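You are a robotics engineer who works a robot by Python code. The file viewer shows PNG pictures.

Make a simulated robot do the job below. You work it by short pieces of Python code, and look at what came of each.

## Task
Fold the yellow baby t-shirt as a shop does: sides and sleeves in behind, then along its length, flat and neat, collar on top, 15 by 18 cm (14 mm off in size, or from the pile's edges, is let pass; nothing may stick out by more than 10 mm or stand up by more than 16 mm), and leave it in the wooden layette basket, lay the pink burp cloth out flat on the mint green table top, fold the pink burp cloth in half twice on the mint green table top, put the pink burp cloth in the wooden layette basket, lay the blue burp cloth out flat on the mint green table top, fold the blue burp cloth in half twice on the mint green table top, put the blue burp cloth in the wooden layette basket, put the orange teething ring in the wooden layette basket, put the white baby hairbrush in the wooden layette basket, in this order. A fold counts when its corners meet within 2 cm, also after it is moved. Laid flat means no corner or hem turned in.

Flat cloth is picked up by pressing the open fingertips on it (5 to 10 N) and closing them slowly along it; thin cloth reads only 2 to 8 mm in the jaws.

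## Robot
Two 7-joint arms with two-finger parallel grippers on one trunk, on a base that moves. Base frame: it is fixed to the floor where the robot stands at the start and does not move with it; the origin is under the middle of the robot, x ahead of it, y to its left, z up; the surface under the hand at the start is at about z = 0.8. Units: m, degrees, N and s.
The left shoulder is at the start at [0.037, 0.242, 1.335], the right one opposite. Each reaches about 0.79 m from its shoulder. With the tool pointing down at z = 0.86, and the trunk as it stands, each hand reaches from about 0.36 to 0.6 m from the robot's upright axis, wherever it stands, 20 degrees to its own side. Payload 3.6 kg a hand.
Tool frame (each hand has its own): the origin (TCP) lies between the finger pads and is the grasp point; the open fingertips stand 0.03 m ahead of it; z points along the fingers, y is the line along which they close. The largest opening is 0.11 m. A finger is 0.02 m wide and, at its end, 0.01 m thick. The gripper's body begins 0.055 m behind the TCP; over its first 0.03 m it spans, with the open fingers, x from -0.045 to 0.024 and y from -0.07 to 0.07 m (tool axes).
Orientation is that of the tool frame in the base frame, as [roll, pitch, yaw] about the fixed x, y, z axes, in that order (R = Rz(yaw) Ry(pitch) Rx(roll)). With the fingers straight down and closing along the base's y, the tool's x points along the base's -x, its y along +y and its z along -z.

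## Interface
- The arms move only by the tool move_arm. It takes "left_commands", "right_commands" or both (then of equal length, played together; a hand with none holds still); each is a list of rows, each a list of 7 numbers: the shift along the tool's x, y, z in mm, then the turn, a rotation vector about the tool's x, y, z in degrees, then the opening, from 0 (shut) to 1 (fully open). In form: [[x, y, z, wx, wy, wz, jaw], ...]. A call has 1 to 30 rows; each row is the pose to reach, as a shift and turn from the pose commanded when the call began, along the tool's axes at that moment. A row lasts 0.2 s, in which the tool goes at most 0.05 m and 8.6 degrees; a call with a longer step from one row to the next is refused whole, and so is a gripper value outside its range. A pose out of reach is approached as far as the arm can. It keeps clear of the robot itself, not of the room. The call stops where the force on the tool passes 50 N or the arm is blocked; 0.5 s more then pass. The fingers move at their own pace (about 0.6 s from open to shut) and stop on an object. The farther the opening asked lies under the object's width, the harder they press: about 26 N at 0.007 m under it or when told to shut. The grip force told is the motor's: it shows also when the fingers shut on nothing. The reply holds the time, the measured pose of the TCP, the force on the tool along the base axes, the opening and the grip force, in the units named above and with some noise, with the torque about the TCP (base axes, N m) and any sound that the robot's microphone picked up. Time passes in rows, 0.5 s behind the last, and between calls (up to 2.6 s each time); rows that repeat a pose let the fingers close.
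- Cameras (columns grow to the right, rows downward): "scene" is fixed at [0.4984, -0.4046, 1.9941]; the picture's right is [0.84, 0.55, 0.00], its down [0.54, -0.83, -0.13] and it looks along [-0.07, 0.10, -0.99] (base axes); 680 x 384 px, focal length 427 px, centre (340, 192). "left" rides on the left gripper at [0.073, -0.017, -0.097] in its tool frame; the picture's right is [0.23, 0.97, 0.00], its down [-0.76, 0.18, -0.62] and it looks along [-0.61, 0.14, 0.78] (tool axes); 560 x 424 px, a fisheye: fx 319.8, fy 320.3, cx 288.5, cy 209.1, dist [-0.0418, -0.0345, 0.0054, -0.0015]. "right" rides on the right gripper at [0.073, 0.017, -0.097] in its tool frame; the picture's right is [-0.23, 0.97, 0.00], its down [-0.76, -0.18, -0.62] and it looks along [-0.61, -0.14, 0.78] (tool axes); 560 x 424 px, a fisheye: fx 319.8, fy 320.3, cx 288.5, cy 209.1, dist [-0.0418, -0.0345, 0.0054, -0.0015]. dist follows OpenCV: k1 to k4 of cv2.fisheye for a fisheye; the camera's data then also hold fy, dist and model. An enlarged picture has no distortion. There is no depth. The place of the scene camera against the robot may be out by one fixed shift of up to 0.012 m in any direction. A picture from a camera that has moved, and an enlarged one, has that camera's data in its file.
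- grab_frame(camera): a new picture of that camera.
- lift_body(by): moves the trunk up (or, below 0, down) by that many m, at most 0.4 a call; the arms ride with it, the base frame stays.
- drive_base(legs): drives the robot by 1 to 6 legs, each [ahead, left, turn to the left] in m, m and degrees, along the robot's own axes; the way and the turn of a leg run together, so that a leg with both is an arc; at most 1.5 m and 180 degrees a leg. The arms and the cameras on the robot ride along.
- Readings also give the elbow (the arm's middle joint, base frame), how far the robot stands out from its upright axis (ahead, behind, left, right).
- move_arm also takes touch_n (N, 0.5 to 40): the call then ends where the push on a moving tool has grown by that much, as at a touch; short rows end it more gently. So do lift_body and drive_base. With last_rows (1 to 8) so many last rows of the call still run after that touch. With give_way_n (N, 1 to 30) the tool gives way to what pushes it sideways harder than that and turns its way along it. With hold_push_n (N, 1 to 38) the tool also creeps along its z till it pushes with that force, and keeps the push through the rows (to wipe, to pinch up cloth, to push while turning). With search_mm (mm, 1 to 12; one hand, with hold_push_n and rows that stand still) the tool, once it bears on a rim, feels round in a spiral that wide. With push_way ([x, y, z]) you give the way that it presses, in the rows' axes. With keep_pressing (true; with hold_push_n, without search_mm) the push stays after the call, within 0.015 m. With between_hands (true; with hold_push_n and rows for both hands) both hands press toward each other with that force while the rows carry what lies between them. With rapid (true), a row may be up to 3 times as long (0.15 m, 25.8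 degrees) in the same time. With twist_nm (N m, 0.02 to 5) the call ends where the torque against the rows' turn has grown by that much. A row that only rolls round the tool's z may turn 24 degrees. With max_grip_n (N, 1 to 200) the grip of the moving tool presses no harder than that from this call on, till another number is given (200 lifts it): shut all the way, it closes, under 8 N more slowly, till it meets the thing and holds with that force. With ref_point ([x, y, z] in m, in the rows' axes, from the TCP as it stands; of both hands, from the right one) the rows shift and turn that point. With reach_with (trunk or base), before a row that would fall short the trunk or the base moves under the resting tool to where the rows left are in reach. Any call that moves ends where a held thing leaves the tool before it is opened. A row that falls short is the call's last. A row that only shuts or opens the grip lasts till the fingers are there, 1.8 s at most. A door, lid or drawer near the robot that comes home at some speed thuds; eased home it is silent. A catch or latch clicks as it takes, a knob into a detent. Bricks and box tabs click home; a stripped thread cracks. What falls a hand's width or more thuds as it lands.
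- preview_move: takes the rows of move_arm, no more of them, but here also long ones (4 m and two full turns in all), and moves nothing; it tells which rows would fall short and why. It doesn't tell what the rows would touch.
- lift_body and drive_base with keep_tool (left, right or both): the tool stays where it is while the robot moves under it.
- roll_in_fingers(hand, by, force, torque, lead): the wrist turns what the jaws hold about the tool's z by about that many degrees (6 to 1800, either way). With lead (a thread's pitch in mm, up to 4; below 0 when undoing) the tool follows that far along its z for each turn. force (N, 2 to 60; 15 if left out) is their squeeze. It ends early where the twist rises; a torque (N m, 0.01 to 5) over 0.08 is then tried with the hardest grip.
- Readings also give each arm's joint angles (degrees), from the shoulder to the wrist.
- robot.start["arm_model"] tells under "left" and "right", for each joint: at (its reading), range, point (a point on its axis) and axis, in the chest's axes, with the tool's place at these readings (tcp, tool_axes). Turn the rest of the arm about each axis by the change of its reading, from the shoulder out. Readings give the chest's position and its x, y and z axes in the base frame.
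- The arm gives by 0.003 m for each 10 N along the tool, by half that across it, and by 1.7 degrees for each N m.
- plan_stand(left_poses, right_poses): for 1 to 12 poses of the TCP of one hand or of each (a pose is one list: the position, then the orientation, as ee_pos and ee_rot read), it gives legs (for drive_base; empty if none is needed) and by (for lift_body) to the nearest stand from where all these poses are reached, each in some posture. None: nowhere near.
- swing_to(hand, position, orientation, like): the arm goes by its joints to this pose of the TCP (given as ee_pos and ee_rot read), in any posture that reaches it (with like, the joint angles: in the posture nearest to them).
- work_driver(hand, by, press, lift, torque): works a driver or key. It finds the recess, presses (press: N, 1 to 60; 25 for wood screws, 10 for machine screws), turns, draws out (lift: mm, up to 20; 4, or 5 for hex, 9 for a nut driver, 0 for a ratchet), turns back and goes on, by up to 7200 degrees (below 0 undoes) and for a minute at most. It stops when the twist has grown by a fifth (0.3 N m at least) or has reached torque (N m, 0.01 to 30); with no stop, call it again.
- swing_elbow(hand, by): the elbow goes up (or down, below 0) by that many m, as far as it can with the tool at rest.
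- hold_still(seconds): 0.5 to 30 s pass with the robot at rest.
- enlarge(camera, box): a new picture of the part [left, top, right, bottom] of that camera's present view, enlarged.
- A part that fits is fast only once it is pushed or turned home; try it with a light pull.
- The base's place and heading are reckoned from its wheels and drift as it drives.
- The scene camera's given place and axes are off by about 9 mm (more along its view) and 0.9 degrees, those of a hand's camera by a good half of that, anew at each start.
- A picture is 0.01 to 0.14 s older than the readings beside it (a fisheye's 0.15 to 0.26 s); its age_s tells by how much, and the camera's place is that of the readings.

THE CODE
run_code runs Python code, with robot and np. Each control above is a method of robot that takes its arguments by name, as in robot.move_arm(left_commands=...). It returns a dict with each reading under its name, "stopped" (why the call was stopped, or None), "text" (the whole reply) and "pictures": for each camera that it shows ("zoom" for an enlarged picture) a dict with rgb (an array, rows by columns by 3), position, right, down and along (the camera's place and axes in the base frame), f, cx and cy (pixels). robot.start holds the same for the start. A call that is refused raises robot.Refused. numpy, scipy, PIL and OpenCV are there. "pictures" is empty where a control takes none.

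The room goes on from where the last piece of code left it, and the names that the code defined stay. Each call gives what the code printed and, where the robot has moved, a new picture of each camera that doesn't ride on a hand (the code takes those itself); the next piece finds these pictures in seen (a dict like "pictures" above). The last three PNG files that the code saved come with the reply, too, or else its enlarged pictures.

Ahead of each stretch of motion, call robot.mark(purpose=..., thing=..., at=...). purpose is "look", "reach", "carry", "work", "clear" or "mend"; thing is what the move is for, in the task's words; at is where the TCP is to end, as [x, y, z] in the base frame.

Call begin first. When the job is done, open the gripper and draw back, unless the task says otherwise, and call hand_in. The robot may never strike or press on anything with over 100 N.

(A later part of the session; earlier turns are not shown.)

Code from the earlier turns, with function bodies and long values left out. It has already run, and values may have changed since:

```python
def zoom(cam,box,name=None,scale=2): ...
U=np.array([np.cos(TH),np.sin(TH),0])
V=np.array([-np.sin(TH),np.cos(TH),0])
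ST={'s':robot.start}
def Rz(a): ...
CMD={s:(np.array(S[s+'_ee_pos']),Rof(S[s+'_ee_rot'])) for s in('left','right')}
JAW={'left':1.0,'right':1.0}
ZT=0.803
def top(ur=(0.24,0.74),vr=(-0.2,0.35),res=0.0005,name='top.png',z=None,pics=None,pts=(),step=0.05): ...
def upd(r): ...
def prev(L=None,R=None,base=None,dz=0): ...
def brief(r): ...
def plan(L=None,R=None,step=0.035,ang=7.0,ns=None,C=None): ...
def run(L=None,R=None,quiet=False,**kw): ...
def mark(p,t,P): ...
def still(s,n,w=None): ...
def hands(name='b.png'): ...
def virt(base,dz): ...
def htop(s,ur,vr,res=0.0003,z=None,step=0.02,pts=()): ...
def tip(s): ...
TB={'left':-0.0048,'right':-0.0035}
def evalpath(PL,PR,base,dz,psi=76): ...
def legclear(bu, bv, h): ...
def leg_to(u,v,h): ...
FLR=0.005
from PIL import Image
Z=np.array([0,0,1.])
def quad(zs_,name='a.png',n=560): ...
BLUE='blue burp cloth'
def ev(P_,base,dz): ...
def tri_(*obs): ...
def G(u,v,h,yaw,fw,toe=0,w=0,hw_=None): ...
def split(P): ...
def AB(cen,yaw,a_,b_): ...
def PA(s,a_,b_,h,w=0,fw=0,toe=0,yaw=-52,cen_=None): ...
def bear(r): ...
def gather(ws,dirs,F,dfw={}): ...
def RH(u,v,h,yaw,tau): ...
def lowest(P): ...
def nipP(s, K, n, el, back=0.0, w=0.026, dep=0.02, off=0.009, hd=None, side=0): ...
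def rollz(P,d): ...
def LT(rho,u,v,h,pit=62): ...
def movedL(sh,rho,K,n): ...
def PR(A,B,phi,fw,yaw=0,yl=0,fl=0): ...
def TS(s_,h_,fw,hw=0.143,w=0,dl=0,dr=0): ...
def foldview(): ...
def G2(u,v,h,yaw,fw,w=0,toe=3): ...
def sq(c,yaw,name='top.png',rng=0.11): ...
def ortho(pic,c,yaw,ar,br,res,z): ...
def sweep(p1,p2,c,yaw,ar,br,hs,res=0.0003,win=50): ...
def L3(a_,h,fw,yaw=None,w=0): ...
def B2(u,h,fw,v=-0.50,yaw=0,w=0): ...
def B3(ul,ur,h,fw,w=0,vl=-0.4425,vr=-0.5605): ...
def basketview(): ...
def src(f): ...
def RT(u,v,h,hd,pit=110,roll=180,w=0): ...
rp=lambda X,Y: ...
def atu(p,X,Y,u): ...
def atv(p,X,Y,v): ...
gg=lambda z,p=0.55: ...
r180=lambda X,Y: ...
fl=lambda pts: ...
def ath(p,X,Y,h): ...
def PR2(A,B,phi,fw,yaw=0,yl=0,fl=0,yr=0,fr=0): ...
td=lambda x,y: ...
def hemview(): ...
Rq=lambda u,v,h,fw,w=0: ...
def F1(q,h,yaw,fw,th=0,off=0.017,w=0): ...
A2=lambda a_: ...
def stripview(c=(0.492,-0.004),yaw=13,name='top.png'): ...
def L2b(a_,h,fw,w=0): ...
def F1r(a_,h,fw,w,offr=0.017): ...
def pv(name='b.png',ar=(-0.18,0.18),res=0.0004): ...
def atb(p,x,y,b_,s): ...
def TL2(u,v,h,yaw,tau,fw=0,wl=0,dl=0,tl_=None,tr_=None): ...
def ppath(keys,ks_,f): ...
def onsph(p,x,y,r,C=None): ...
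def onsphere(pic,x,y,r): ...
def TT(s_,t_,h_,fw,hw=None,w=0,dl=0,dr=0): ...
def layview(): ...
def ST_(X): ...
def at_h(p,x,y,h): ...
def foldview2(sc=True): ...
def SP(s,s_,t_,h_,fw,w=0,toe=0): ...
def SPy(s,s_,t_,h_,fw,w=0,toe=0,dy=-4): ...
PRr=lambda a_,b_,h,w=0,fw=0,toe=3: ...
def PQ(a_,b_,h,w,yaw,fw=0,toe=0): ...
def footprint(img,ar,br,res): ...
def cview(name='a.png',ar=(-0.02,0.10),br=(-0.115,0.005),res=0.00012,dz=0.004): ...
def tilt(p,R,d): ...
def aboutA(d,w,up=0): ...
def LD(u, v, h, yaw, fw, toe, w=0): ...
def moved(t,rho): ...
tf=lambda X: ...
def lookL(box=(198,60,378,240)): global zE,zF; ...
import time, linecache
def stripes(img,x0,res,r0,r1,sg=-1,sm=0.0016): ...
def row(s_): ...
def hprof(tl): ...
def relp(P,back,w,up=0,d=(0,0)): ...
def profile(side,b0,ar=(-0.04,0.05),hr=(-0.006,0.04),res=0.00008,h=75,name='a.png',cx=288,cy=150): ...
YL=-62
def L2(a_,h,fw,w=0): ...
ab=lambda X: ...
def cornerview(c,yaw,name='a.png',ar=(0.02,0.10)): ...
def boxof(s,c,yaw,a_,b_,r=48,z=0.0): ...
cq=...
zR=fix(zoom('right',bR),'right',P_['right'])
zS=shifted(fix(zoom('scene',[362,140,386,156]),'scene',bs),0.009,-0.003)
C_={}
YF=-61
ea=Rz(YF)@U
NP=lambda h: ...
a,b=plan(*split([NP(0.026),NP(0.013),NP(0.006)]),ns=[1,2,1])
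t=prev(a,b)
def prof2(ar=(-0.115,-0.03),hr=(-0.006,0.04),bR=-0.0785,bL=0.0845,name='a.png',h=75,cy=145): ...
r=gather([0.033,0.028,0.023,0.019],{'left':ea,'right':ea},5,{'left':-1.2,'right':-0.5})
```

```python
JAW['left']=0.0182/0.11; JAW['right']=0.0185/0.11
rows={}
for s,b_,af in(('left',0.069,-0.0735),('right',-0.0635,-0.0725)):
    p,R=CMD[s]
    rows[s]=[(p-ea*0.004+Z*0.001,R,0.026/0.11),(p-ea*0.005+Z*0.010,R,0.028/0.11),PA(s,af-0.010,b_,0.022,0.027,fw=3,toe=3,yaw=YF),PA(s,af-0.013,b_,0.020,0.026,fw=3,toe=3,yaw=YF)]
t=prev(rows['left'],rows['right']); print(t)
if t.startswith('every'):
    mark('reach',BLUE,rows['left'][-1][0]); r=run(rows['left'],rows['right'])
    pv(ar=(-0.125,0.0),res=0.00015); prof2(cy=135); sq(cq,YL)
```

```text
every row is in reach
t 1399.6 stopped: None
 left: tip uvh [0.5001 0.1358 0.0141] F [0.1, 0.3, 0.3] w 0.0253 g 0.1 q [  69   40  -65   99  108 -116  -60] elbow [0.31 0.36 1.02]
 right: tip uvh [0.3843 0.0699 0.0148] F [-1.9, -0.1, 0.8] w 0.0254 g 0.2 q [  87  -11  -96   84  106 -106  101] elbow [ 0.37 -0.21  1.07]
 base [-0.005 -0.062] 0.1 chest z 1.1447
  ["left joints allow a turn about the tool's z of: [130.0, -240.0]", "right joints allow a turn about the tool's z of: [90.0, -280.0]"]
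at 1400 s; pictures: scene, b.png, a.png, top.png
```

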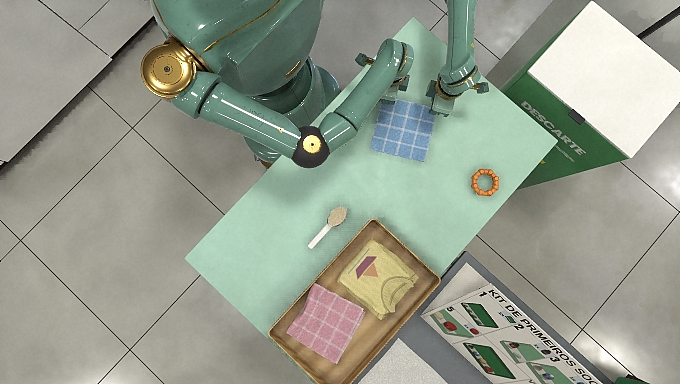

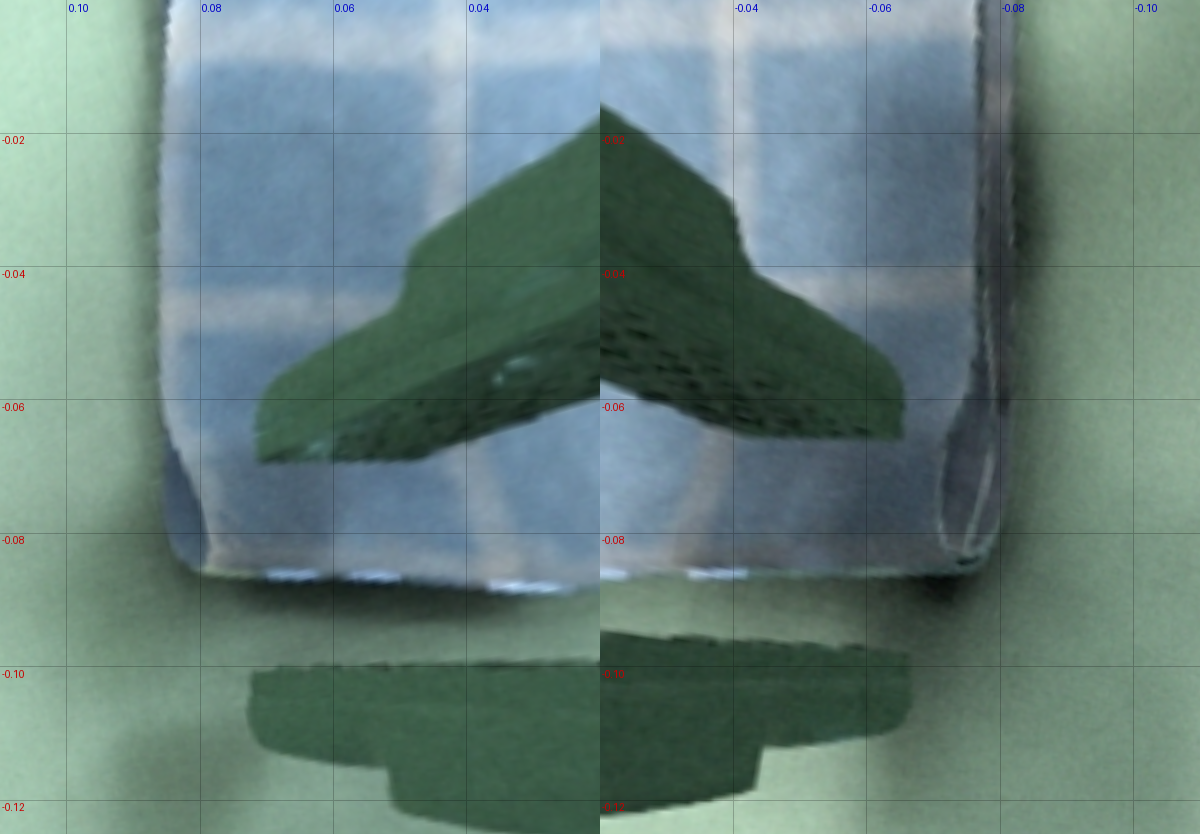

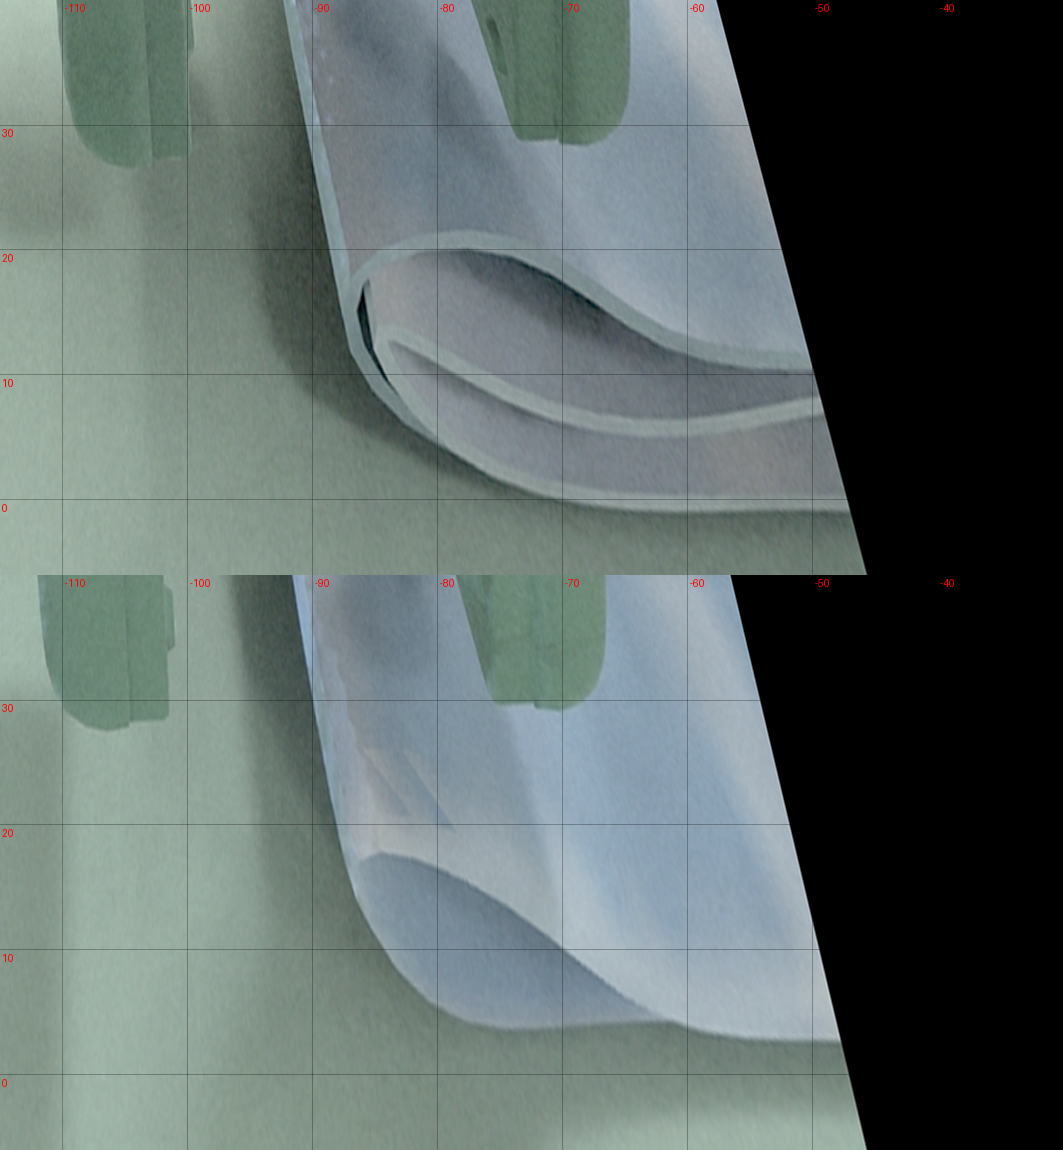

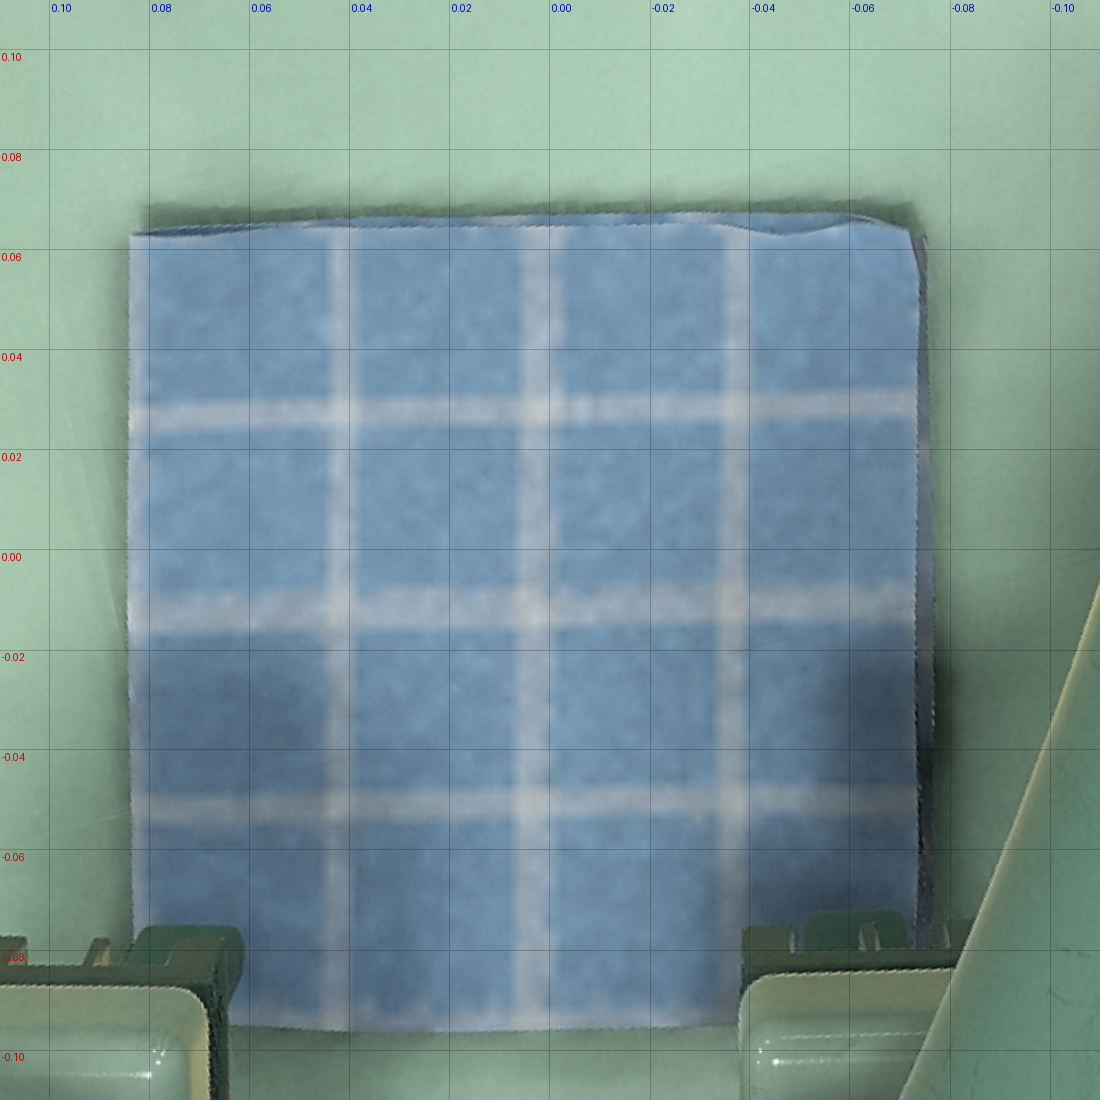

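```python
JAW['left']=JAW['right']=0.0254/0.11
NP=lambda h:[PA('left',-0.0847,0.069,h,0.0254,fw=3,toe=3,yaw=YF),PA('right',-0.0850,-0.0635,h,0.0254,fw=3,toe=3,yaw=YF)]
a,b=plan(*split([NP(0.012),NP(0.0045)]),ns=[1,2])
r=run(a,b,quiet=True)
r=run(still('left',3),still('right',3),hold_push_n=3); bear(r)
pv(ar=(-0.125,0.0),res=0.00015); prof2(cy=145)
```

```text
t 1401.8 stopped: None
 left: tip uvh [ 0.4997  0.1342 -0.0035] F [-0.2, 0.4, 1.6] w 0.0253 g 0.0 q [  66   39  -64   98  105 -113  -62] elbow [0.3  0.36 1.01]
 right: tip uvh [0.3843 0.0702 0.0004] F [-1.8, 0.2, 1.5] w 0.0254 g 0.1 q [  85  -11  -97   83  104 -104  100] elbow [ 0.37 -0.21  1.06]
 base [-0.005 -0.062] 0.1 chest z 1.1447
  ["left joints allow a turn about the tool's z of: [110.0, -240.0]", "right joints allow a turn about the tool's z of: [90.0, -270.0]"]
left load at a=0.0201 of +-0.015
right load at a=0.0136 of +-0.015
at 1402 s; pictures: scene, b.png, a.png
```

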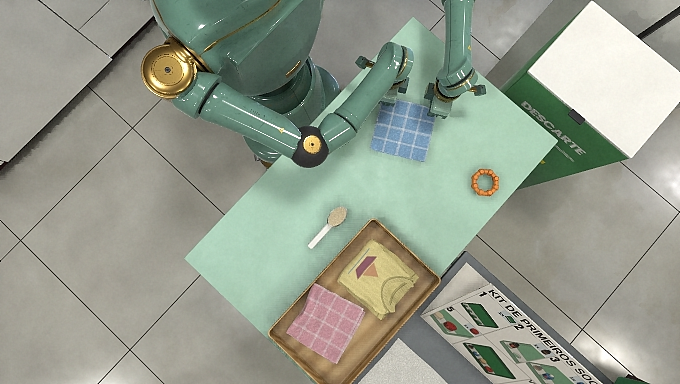

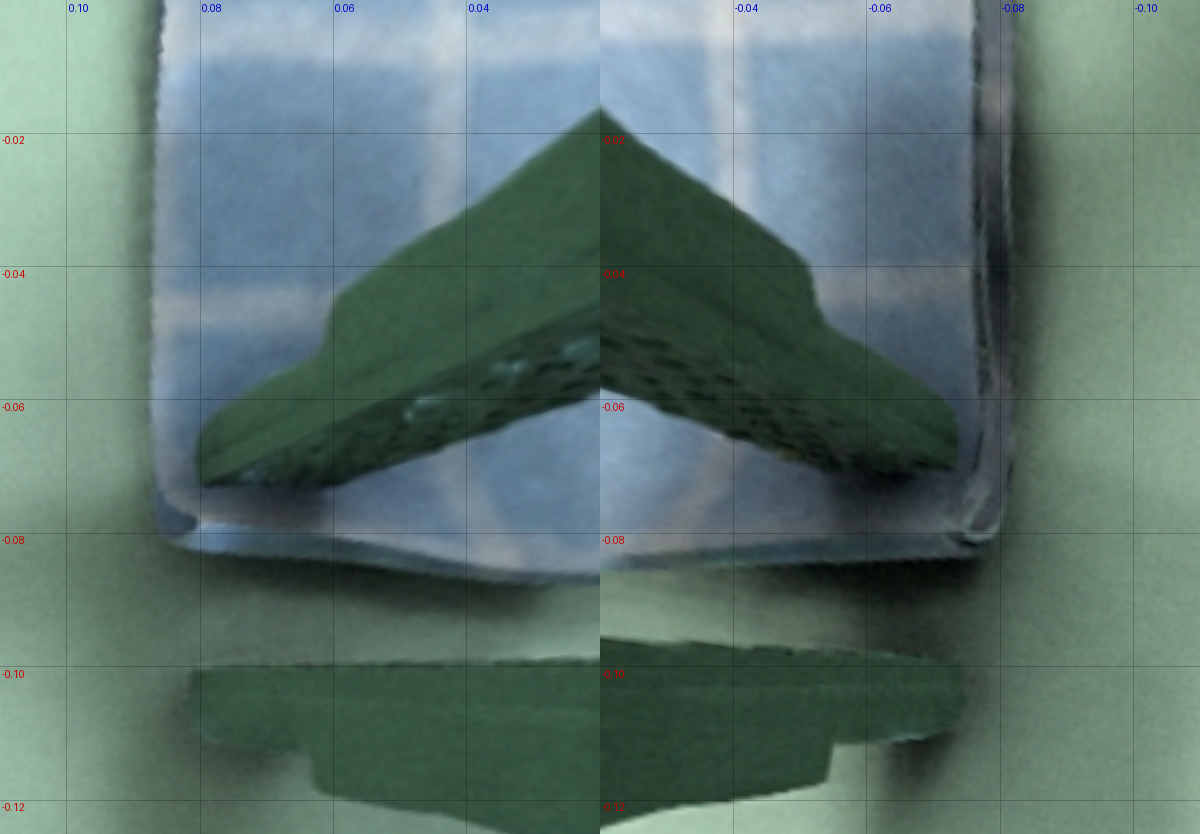

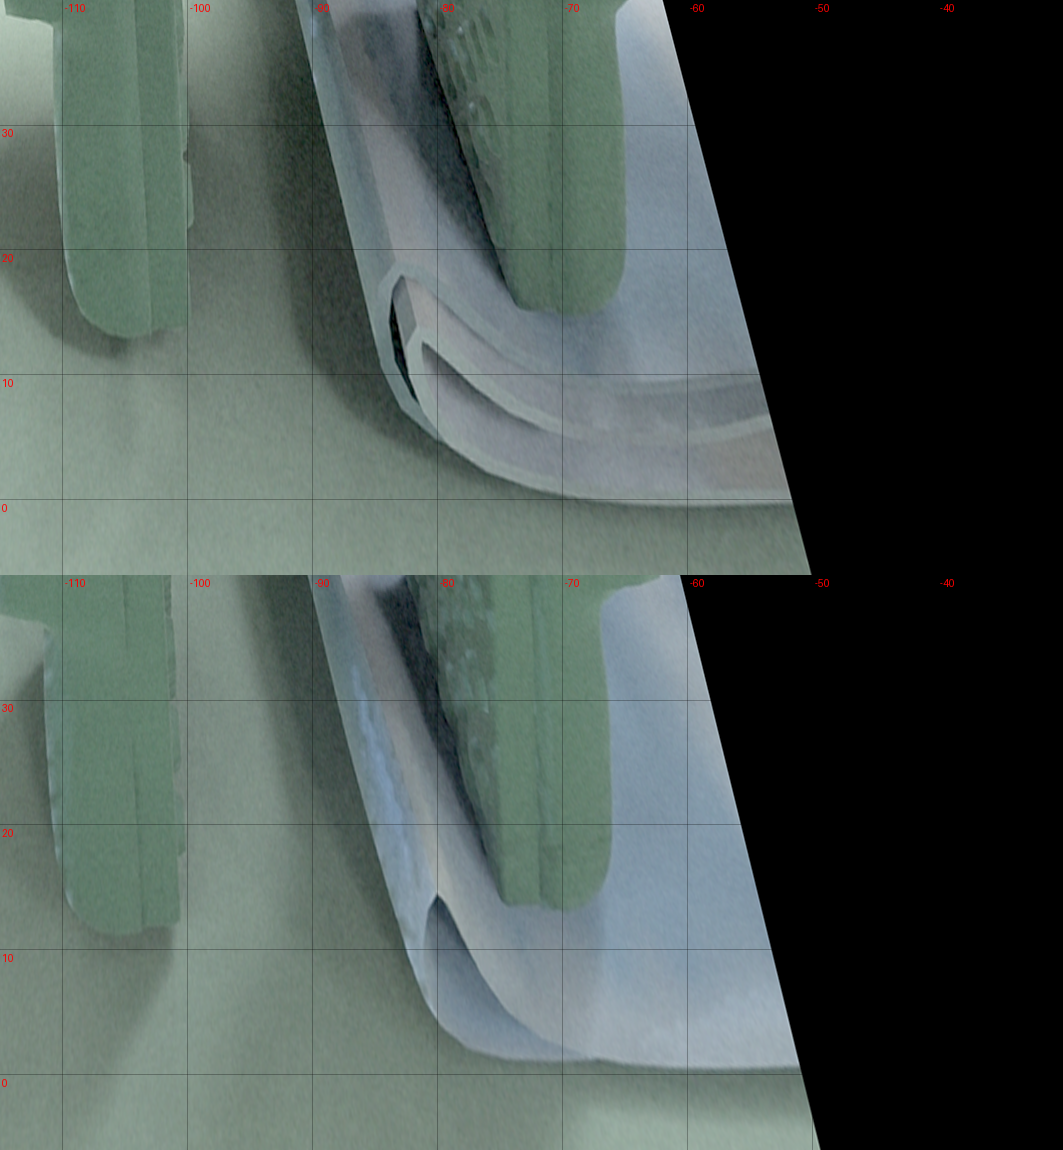

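```python
JAW['left']=0.0253/0.11; JAW['right']=0.0254/0.11
mark('reach',BLUE,CMD['left'][0]+0.01*ea)
r=gather([0.02,0.015,0.012,0.0,0.0],{'left':ea,'right':ea},3.5)
pv(ar=(-0.125,0.0),res=0.00015); prof2(ar=(-0.1,-0.04),hr=(-0.006,0.03),h=55,cy=145)
```

```text
t 1403.1 stopped: None
 left: tip uvh [ 0.5045  0.1246 -0.0033] F [-0.2, 0.9, 3.5] w 0.0042 g 26.0 q [  67   38  -65   96  105 -113  -62] elbow [0.31 0.35 1.  ]
 right: tip uvh [0.3894 0.0616 0.0004] F [-1.9, 0.1, 3.3] w 0.0056 g 25.8 q [  85  -10  -96   84  104 -104   99] elbow [ 0.37 -0.22  1.06]
 base [-0.005 -0.062] 0.1 chest z 1.1448
  ["left joints allow a turn about the tool's z of: [110.0, -240.0]", "right joints allow a turn about the tool's z of: [90.0, -270.0]"]
at 1403 s; pictures: scene, b.png, a.png
```

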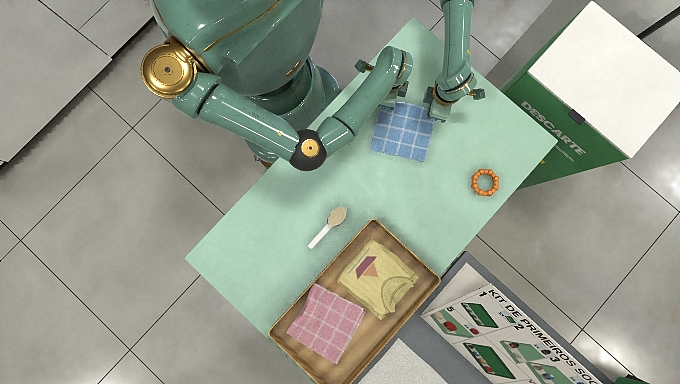

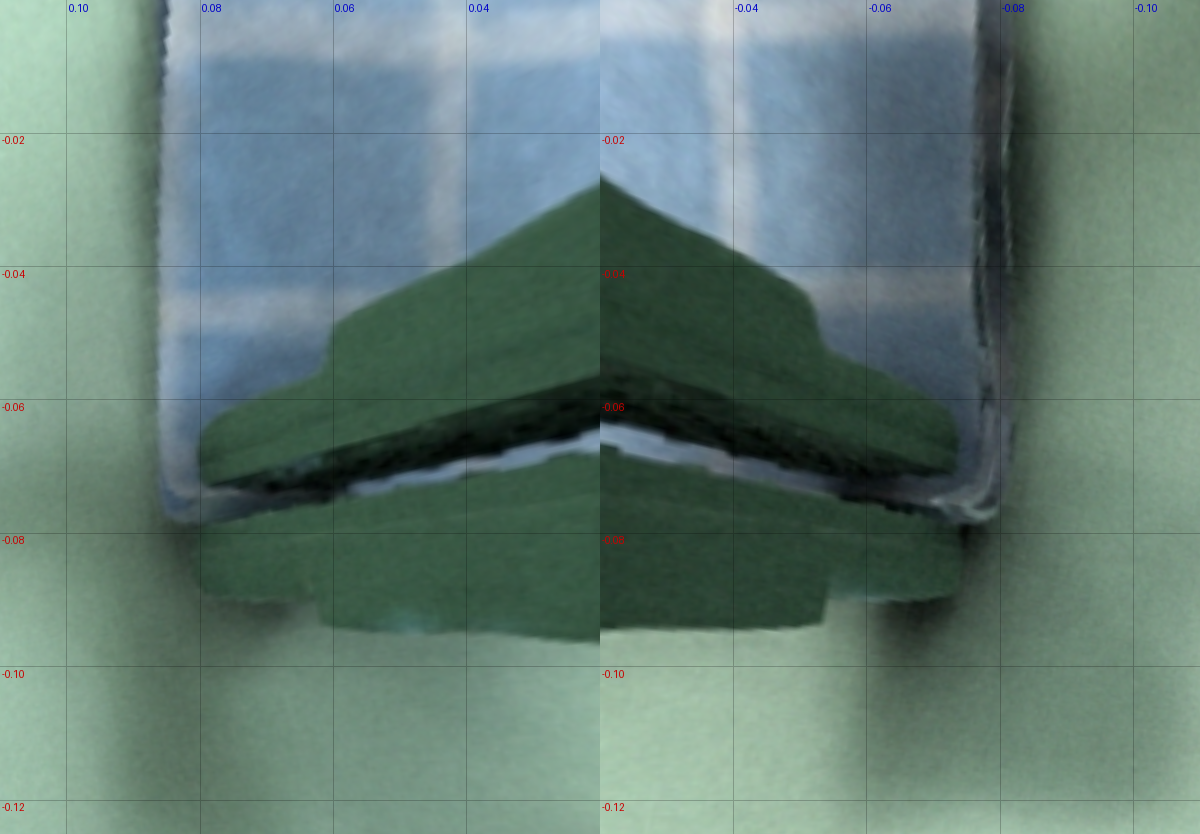

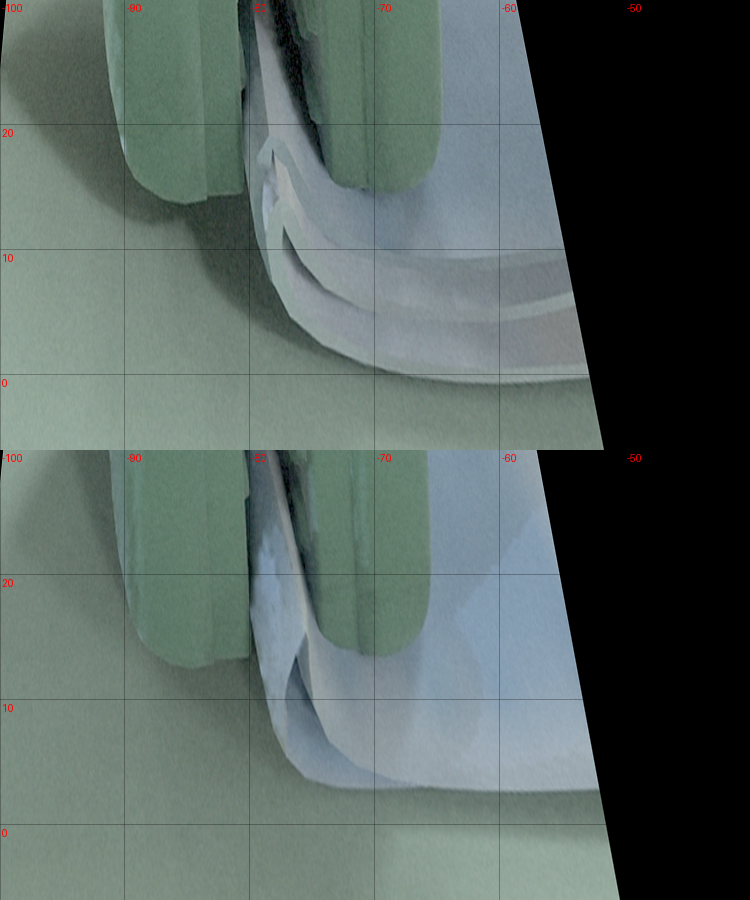

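```python
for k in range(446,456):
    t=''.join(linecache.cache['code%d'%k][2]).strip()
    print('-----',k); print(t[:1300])
print(src(basketview)); print(src(leg_to)); print(src(virt))
top((0.54,0.90),(-0.66,-0.16),0.0004,'top.png',step=0.05)
```

```text
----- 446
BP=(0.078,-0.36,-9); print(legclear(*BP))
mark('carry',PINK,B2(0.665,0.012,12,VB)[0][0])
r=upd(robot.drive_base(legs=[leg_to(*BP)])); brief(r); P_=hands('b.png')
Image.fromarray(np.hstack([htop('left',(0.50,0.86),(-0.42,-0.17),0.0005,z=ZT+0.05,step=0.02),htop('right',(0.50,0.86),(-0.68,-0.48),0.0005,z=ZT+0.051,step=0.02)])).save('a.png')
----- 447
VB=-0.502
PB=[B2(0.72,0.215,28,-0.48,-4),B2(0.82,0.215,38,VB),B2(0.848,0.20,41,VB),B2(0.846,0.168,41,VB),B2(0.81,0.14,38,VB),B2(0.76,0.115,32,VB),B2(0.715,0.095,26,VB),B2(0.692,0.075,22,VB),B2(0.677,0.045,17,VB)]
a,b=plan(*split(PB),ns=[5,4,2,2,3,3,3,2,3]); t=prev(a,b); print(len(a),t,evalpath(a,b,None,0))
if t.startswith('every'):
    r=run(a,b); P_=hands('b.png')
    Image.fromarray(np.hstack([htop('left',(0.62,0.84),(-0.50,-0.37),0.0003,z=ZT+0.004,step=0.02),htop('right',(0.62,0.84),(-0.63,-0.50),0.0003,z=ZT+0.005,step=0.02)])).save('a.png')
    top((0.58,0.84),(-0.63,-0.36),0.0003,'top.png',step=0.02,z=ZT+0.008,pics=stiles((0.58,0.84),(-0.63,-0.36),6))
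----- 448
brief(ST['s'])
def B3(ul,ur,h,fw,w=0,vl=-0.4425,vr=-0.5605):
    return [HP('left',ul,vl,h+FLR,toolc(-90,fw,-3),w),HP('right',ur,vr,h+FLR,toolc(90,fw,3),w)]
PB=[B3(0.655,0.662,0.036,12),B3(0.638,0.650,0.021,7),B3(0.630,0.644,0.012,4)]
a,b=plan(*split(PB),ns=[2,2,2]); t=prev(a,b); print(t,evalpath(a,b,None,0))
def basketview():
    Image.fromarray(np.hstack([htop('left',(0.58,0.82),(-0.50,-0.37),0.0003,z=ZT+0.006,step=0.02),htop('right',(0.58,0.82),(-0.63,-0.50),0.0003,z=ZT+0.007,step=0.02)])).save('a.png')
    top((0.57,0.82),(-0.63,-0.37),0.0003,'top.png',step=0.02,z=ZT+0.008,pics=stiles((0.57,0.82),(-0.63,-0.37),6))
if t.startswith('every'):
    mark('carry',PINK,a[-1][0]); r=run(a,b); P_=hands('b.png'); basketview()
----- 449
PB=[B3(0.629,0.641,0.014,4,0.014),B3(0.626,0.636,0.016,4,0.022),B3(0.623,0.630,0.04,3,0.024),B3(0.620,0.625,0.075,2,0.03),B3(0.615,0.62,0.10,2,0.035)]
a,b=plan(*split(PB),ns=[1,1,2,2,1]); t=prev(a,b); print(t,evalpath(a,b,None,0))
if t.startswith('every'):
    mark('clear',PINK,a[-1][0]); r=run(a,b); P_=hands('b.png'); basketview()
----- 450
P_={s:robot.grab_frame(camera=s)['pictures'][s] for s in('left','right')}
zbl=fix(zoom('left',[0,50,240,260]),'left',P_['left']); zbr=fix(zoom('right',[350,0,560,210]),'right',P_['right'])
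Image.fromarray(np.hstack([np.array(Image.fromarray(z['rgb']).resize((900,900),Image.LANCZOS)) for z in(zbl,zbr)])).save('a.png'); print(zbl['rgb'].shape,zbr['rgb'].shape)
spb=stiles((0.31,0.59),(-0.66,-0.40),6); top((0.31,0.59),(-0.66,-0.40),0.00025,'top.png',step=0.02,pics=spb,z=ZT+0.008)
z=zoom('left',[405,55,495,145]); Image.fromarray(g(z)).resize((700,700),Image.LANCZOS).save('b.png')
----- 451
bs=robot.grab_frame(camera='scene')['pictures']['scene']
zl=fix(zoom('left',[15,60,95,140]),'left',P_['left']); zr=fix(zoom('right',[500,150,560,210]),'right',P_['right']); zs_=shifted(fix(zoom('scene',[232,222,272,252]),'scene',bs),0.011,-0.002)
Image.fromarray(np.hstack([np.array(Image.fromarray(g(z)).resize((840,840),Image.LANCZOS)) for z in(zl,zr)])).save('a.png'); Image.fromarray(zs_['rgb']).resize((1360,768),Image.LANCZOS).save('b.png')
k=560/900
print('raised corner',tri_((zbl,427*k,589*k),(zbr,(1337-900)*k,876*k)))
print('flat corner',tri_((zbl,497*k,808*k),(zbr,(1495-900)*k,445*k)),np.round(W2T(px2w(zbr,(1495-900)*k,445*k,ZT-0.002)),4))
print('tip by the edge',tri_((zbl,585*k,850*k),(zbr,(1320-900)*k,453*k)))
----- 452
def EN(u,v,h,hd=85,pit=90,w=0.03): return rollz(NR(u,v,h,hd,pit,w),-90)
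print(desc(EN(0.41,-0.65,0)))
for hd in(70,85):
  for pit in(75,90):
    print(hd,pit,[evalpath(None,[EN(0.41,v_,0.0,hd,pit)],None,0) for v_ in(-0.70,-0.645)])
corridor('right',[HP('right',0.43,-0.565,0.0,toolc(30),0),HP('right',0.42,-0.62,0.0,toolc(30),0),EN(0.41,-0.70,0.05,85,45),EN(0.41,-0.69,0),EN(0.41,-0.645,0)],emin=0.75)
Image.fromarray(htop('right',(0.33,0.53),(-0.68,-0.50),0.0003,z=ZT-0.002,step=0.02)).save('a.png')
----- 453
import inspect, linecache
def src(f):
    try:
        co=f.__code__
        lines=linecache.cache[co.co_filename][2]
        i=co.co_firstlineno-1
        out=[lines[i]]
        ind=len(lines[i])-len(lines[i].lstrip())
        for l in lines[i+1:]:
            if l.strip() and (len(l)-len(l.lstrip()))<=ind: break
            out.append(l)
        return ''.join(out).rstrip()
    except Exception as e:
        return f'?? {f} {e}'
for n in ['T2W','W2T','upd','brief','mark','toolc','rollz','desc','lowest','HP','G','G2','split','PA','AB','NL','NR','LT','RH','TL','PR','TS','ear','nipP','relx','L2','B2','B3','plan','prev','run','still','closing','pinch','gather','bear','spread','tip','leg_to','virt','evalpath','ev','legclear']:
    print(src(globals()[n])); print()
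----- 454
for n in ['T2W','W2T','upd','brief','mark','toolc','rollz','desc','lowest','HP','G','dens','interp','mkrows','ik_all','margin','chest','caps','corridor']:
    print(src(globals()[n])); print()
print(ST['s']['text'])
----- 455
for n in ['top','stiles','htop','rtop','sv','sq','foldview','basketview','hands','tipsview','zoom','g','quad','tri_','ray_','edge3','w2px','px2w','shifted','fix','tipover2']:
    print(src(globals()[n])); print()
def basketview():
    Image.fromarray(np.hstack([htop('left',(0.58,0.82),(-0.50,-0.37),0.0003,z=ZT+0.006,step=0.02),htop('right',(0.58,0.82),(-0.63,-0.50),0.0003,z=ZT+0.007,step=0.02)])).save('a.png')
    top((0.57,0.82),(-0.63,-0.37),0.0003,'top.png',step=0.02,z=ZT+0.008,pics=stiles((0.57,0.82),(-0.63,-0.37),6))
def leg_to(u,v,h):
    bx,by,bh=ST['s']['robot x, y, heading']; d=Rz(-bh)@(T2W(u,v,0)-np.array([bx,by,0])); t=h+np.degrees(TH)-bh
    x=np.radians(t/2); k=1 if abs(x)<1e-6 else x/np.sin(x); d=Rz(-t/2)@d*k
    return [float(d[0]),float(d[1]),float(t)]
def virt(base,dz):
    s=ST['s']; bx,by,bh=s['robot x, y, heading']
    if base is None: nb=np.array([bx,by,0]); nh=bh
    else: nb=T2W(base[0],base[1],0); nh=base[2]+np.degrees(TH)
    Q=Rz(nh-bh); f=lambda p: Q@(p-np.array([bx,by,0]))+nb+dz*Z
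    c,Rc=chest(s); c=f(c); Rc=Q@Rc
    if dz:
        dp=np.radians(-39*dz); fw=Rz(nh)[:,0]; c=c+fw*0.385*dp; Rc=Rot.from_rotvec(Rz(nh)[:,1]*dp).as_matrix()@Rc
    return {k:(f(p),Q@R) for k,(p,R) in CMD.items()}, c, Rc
at 1403 s; pictures: top.png
```

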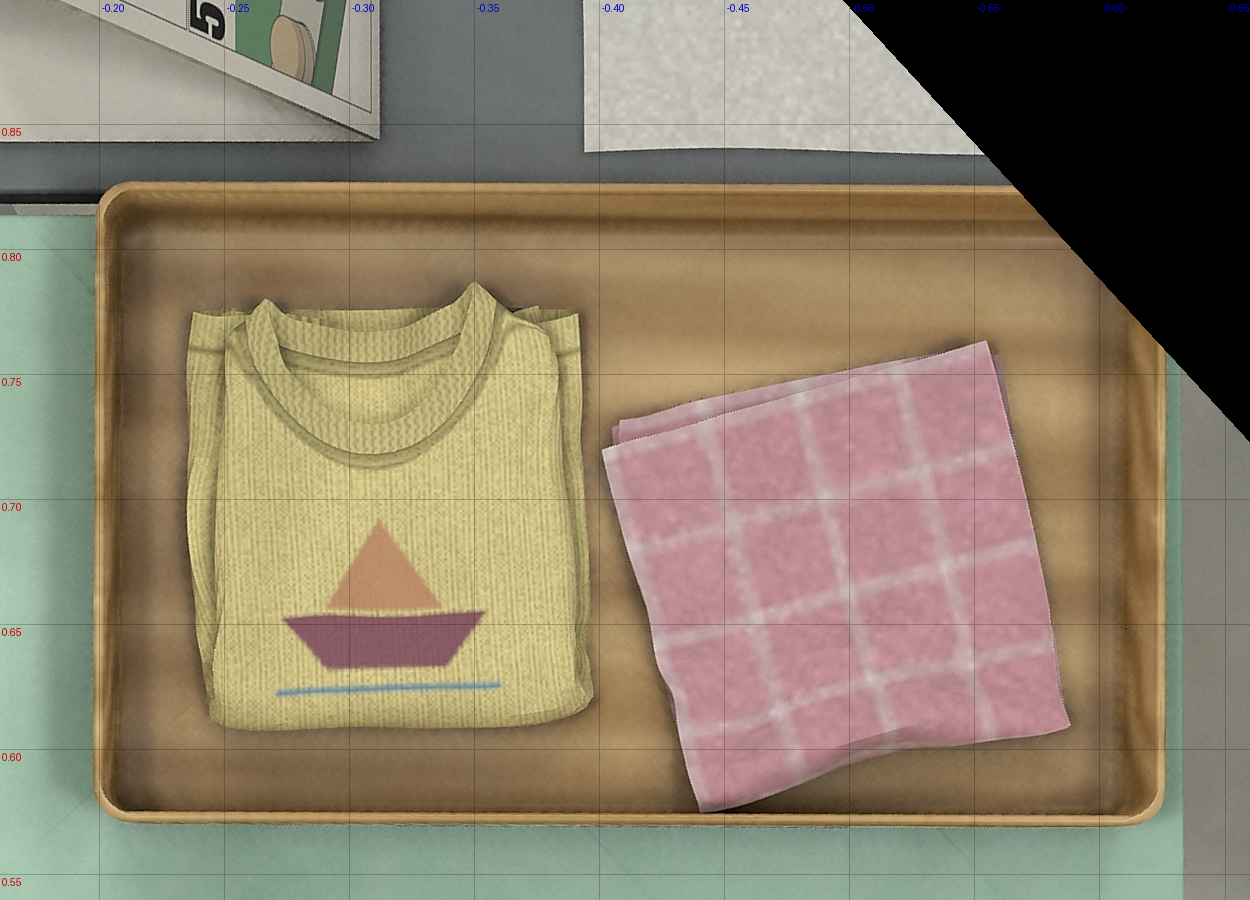

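```python
JAW['left']=JAW['right']=0.0
tl,tr=tip('left'),tip('right'); cc=(tl[:2]+tr[:2])/2; dv=tl[:2]-tr[:2]; hw2=np.linalg.norm(dv)/2-0.0003; y0=np.degrees(np.arctan2(-dv[0],dv[1])); print(cc,hw2,y0)
def L3(a_,h,fw,yaw=None,w=0): q=AB(cc,YF,a_,0); return G2(q[0],q[1],h,y0 if yaw is None else yaw,fw,w)
a,b=plan(*split([L3(0.002,0.018,5),L3(0.018,0.05,10),L3(0.04,0.08,13)]),ns=[2,2,2]); t=prev(a,b); print(t,evalpath(a,b,None,0))
if t.startswith('every'):
    mark('carry',BLUE,a[-1][0]); r=run(a,b); P_=hands('b.png')
    zs=[zoom('left',[240,50,400,210]),zoom('right',[180,50,340,210])]
    for z in zs: z['rgb']=gg(z,0.7)
    quad(zs,'a.png',750)
```

```text
[0.4469 0.0931] 0.06527532977645675 -61.31731142007884
every row is in reach (12, np.float64(0.029), 84, np.float64(0.12))
t 1404.9 stopped: None
 left: tip uvh [0.5245 0.0895 0.0742] F [0.1, 0.4, 0.3] w 0.004 g 26.2 q [  73   37  -61   99  111 -112  -60] elbow [0.32 0.35 1.03]
 right: tip uvh [0.4093 0.0271 0.0755] F [-2.1, 0.5, 0.6] w 0.0053 g 26.3 q [ 100  -10  -98   88  119 -115  106] elbow [ 0.38 -0.22  1.13]
 base [-0.005 -0.062] 0.1 chest z 1.1447
  ["left joints allow a turn about the tool's z of: [120.0, -240.0]", "right joints allow a turn about the tool's z of: [90.0, -300.0]"]
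at 1405 s; pictures: scene, b.png, a.png
```

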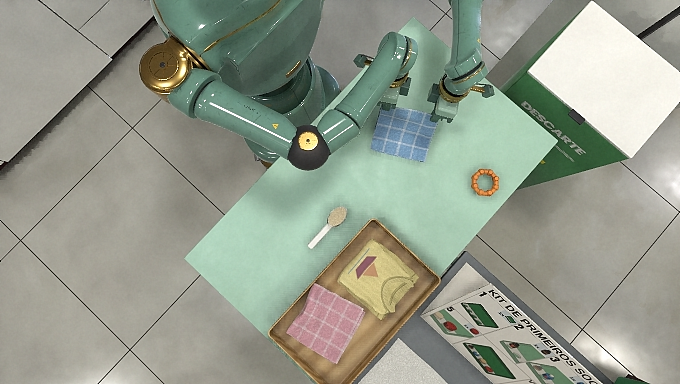

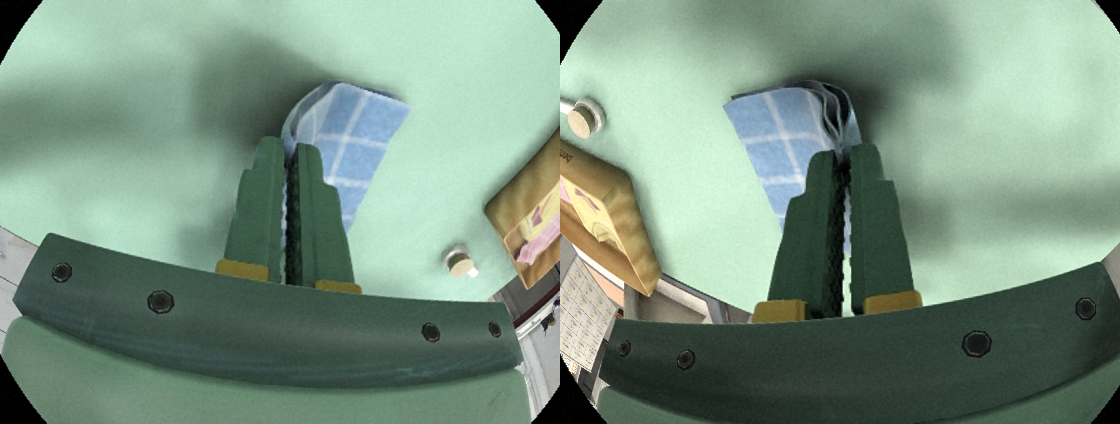

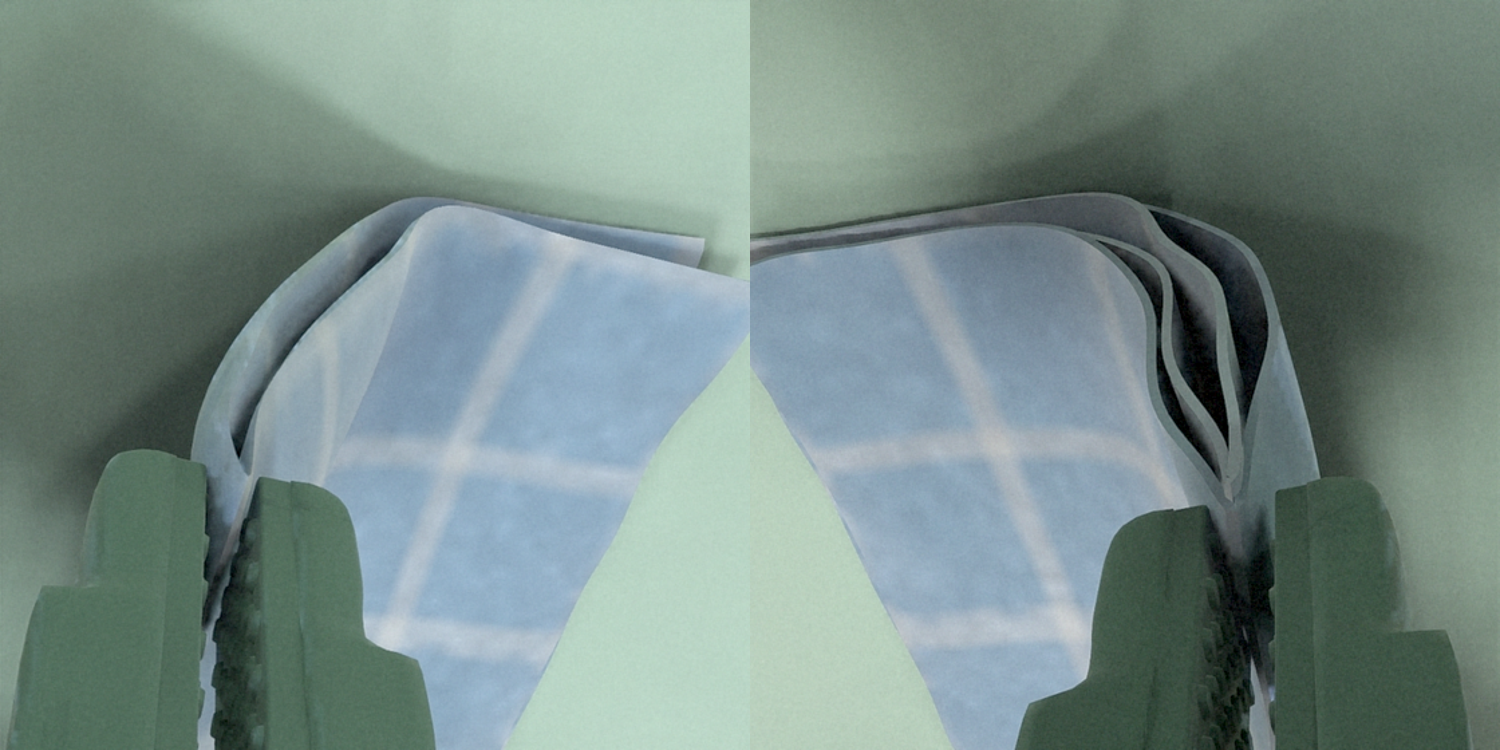

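```python
P=[L3(0.075,0.125,12),L3(0.10,0.165,12),G2(0.515,-0.02,0.198,y0+28,13),G2(0.535,-0.05,0.23,0,16)]
a,b=plan(*split(P),step=0.02,ang=5); t=prev(a,b); print(len(a),t,evalpath(a,b,None,0),[td(x,y) for x,y in zip(a,b)])
BP=(0.078,-0.36,-9); print(legclear(*BP)); VB=-0.503
PB=[B2(0.72,0.225,28,-0.48,-4),B2(0.765,0.20,33,VB),B2(0.77,0.15,34,VB),B2(0.73,0.115,32,VB),B2(0.69,0.075,26,VB),B2(0.655,0.022,20,VB)]
print(ev(PB,BP,0))
if t.startswith('every'):
    mark('carry',BLUE,PB[-1][0][0]); r=run(a,b)
    if abs(r['left_width']-0.004)<0.0012 and r['right_width']>0.004:
        r=upd(robot.drive_base(legs=[leg_to(*BP)])); brief(r)
    P_=hands('b.png'); zs=[zoom('left',[150,20,330,200]),zoom('right',[250,10,430,190])]
    for z in zs: z['rgb']=gg(z,0.7)
    quad(zs,'a.png',700)
```

```text
19 every row is in reach (16, np.float64(0.024), 89, np.float64(0.12)) [0.131, 0.131, 0.131, 0.131, 0.131, 0.131, 0.128, 0.127, 0.127, 0.127, 0.128, 0.131, 0.128, 0.126, 0.125, 0.125, 0.126, 0.128, 0.131]
0.04687452286532772
(31.0, 0.03, 67.0, 0.24)
t 1409.1 stopped: None
 left: tip uvh [0.5344 0.0142 0.2249] F [-0.2, -2.4, -0.2] w 0.0038 g 26.0 q [ 107   26  -80  100  122 -115   21] elbow [0.37 0.29 1.18]
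 right: tip uvh [ 0.5348 -0.1167  0.2264] F [-2.3, 2.7, 1.2] w 0.005 g 25.9 q [  96   19  -65   97  123 -135   32] elbow [ 0.38 -0.38  1.13]
 base [-0.005 -0.062] 0.1 chest z 1.145
  ["left joints allow a turn about the tool's z of: [220.0, -200.0]", "right joints allow a turn about the tool's z of: [200.0, -220.0]"]
t 1411.7 stopped: None
 left: tip uvh [ 0.6233 -0.3716  0.2253] F [-0.6, -2.8, -0.3] w 0.0038 g 26.4 q [ 107   26  -80  100  122 -115   21] elbow [ 0.51 -0.07  1.18]
 right: tip uvh [ 0.6028 -0.501   0.2266] F [-1.4, 3.3, 1.2] w 0.005 g 26.3 q [  96   19  -65   98  122 -135   32] elbow [ 0.41 -0.74  1.13]
 base [ 0.08 -0.36] -9.1 chest z 1.1451
at 1413 s; pictures: scene, b.png, a.png
```

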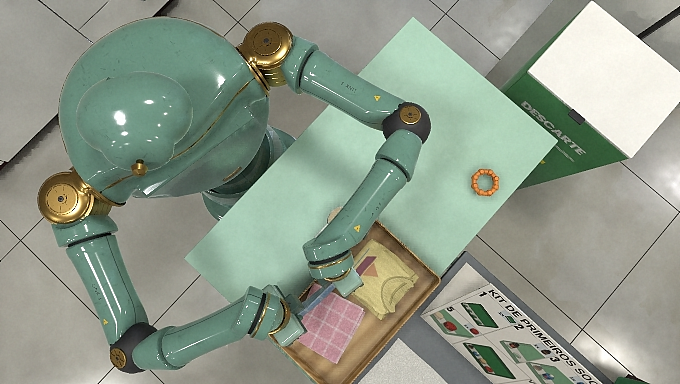

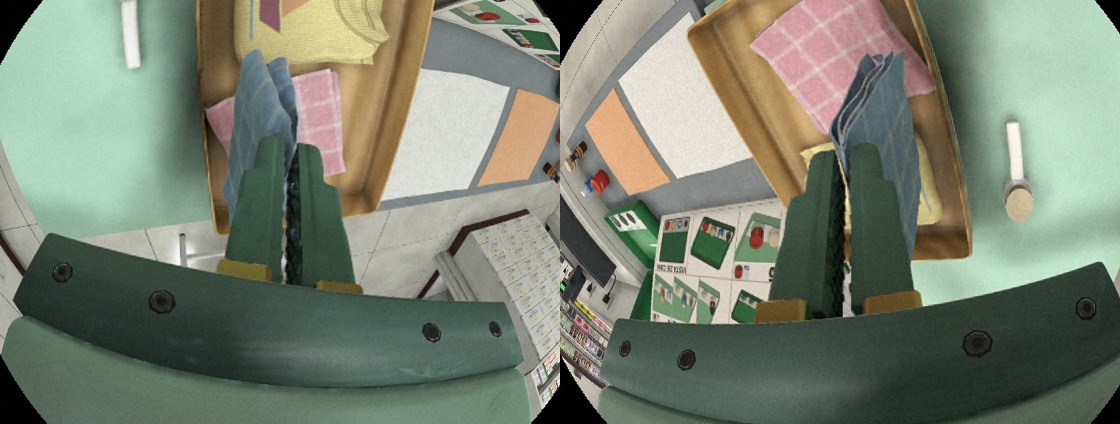

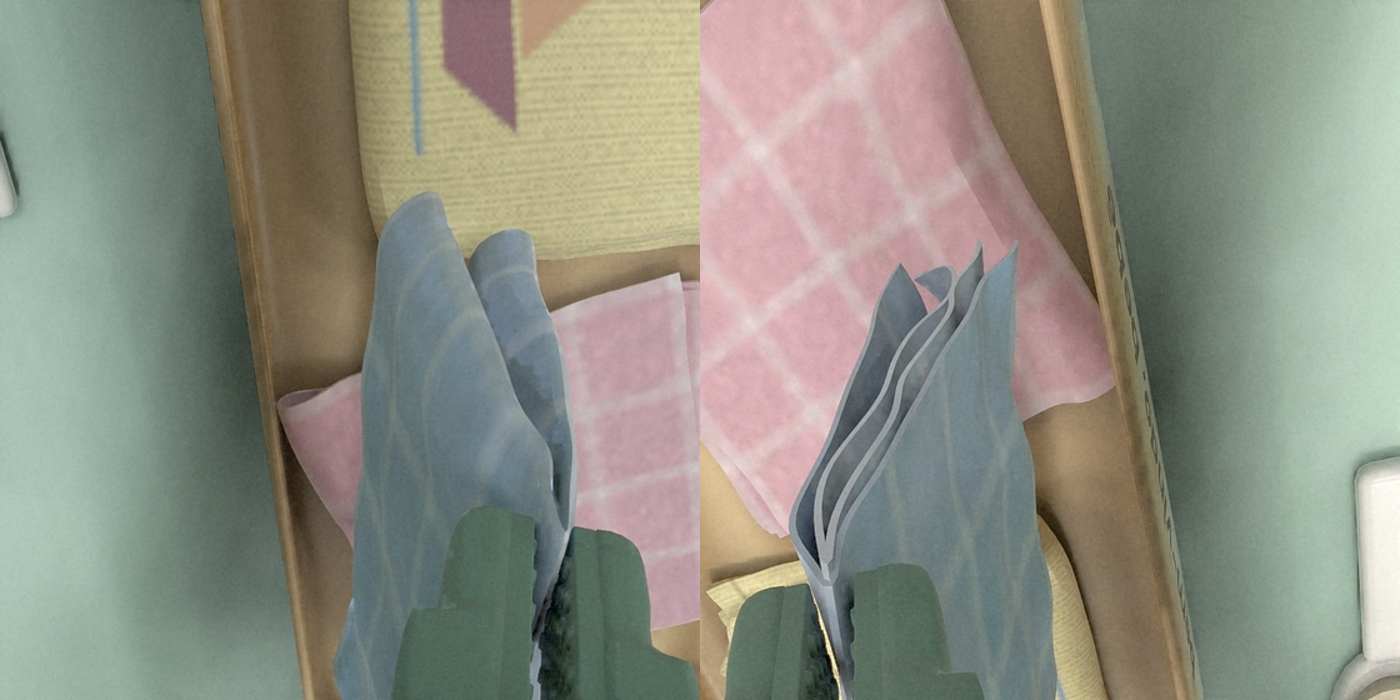

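```python
Image.fromarray(np.hstack([htop('left',(0.56,0.86),(-0.52,-0.33),0.0004,z=ZT+0.004,step=0.02),htop('right',(0.56,0.86),(-0.66,-0.42),0.0004,z=ZT+0.005,step=0.02)])).save('a.png')
Image.fromarray(np.hstack([htop('left',(0.56,0.86),(-0.52,-0.33),0.0004,z=ZT+0.050,step=0.02),htop('right',(0.56,0.86),(-0.66,-0.42),0.0004,z=ZT+0.051,step=0.02)])).save('b.png')
print(src(B2),src(G),FLR)
```

```text
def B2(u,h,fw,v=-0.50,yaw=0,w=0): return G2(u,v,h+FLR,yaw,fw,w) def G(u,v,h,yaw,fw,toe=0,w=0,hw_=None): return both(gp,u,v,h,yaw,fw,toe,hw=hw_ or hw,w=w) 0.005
at 1413 s; pictures: a.png, b.png
```

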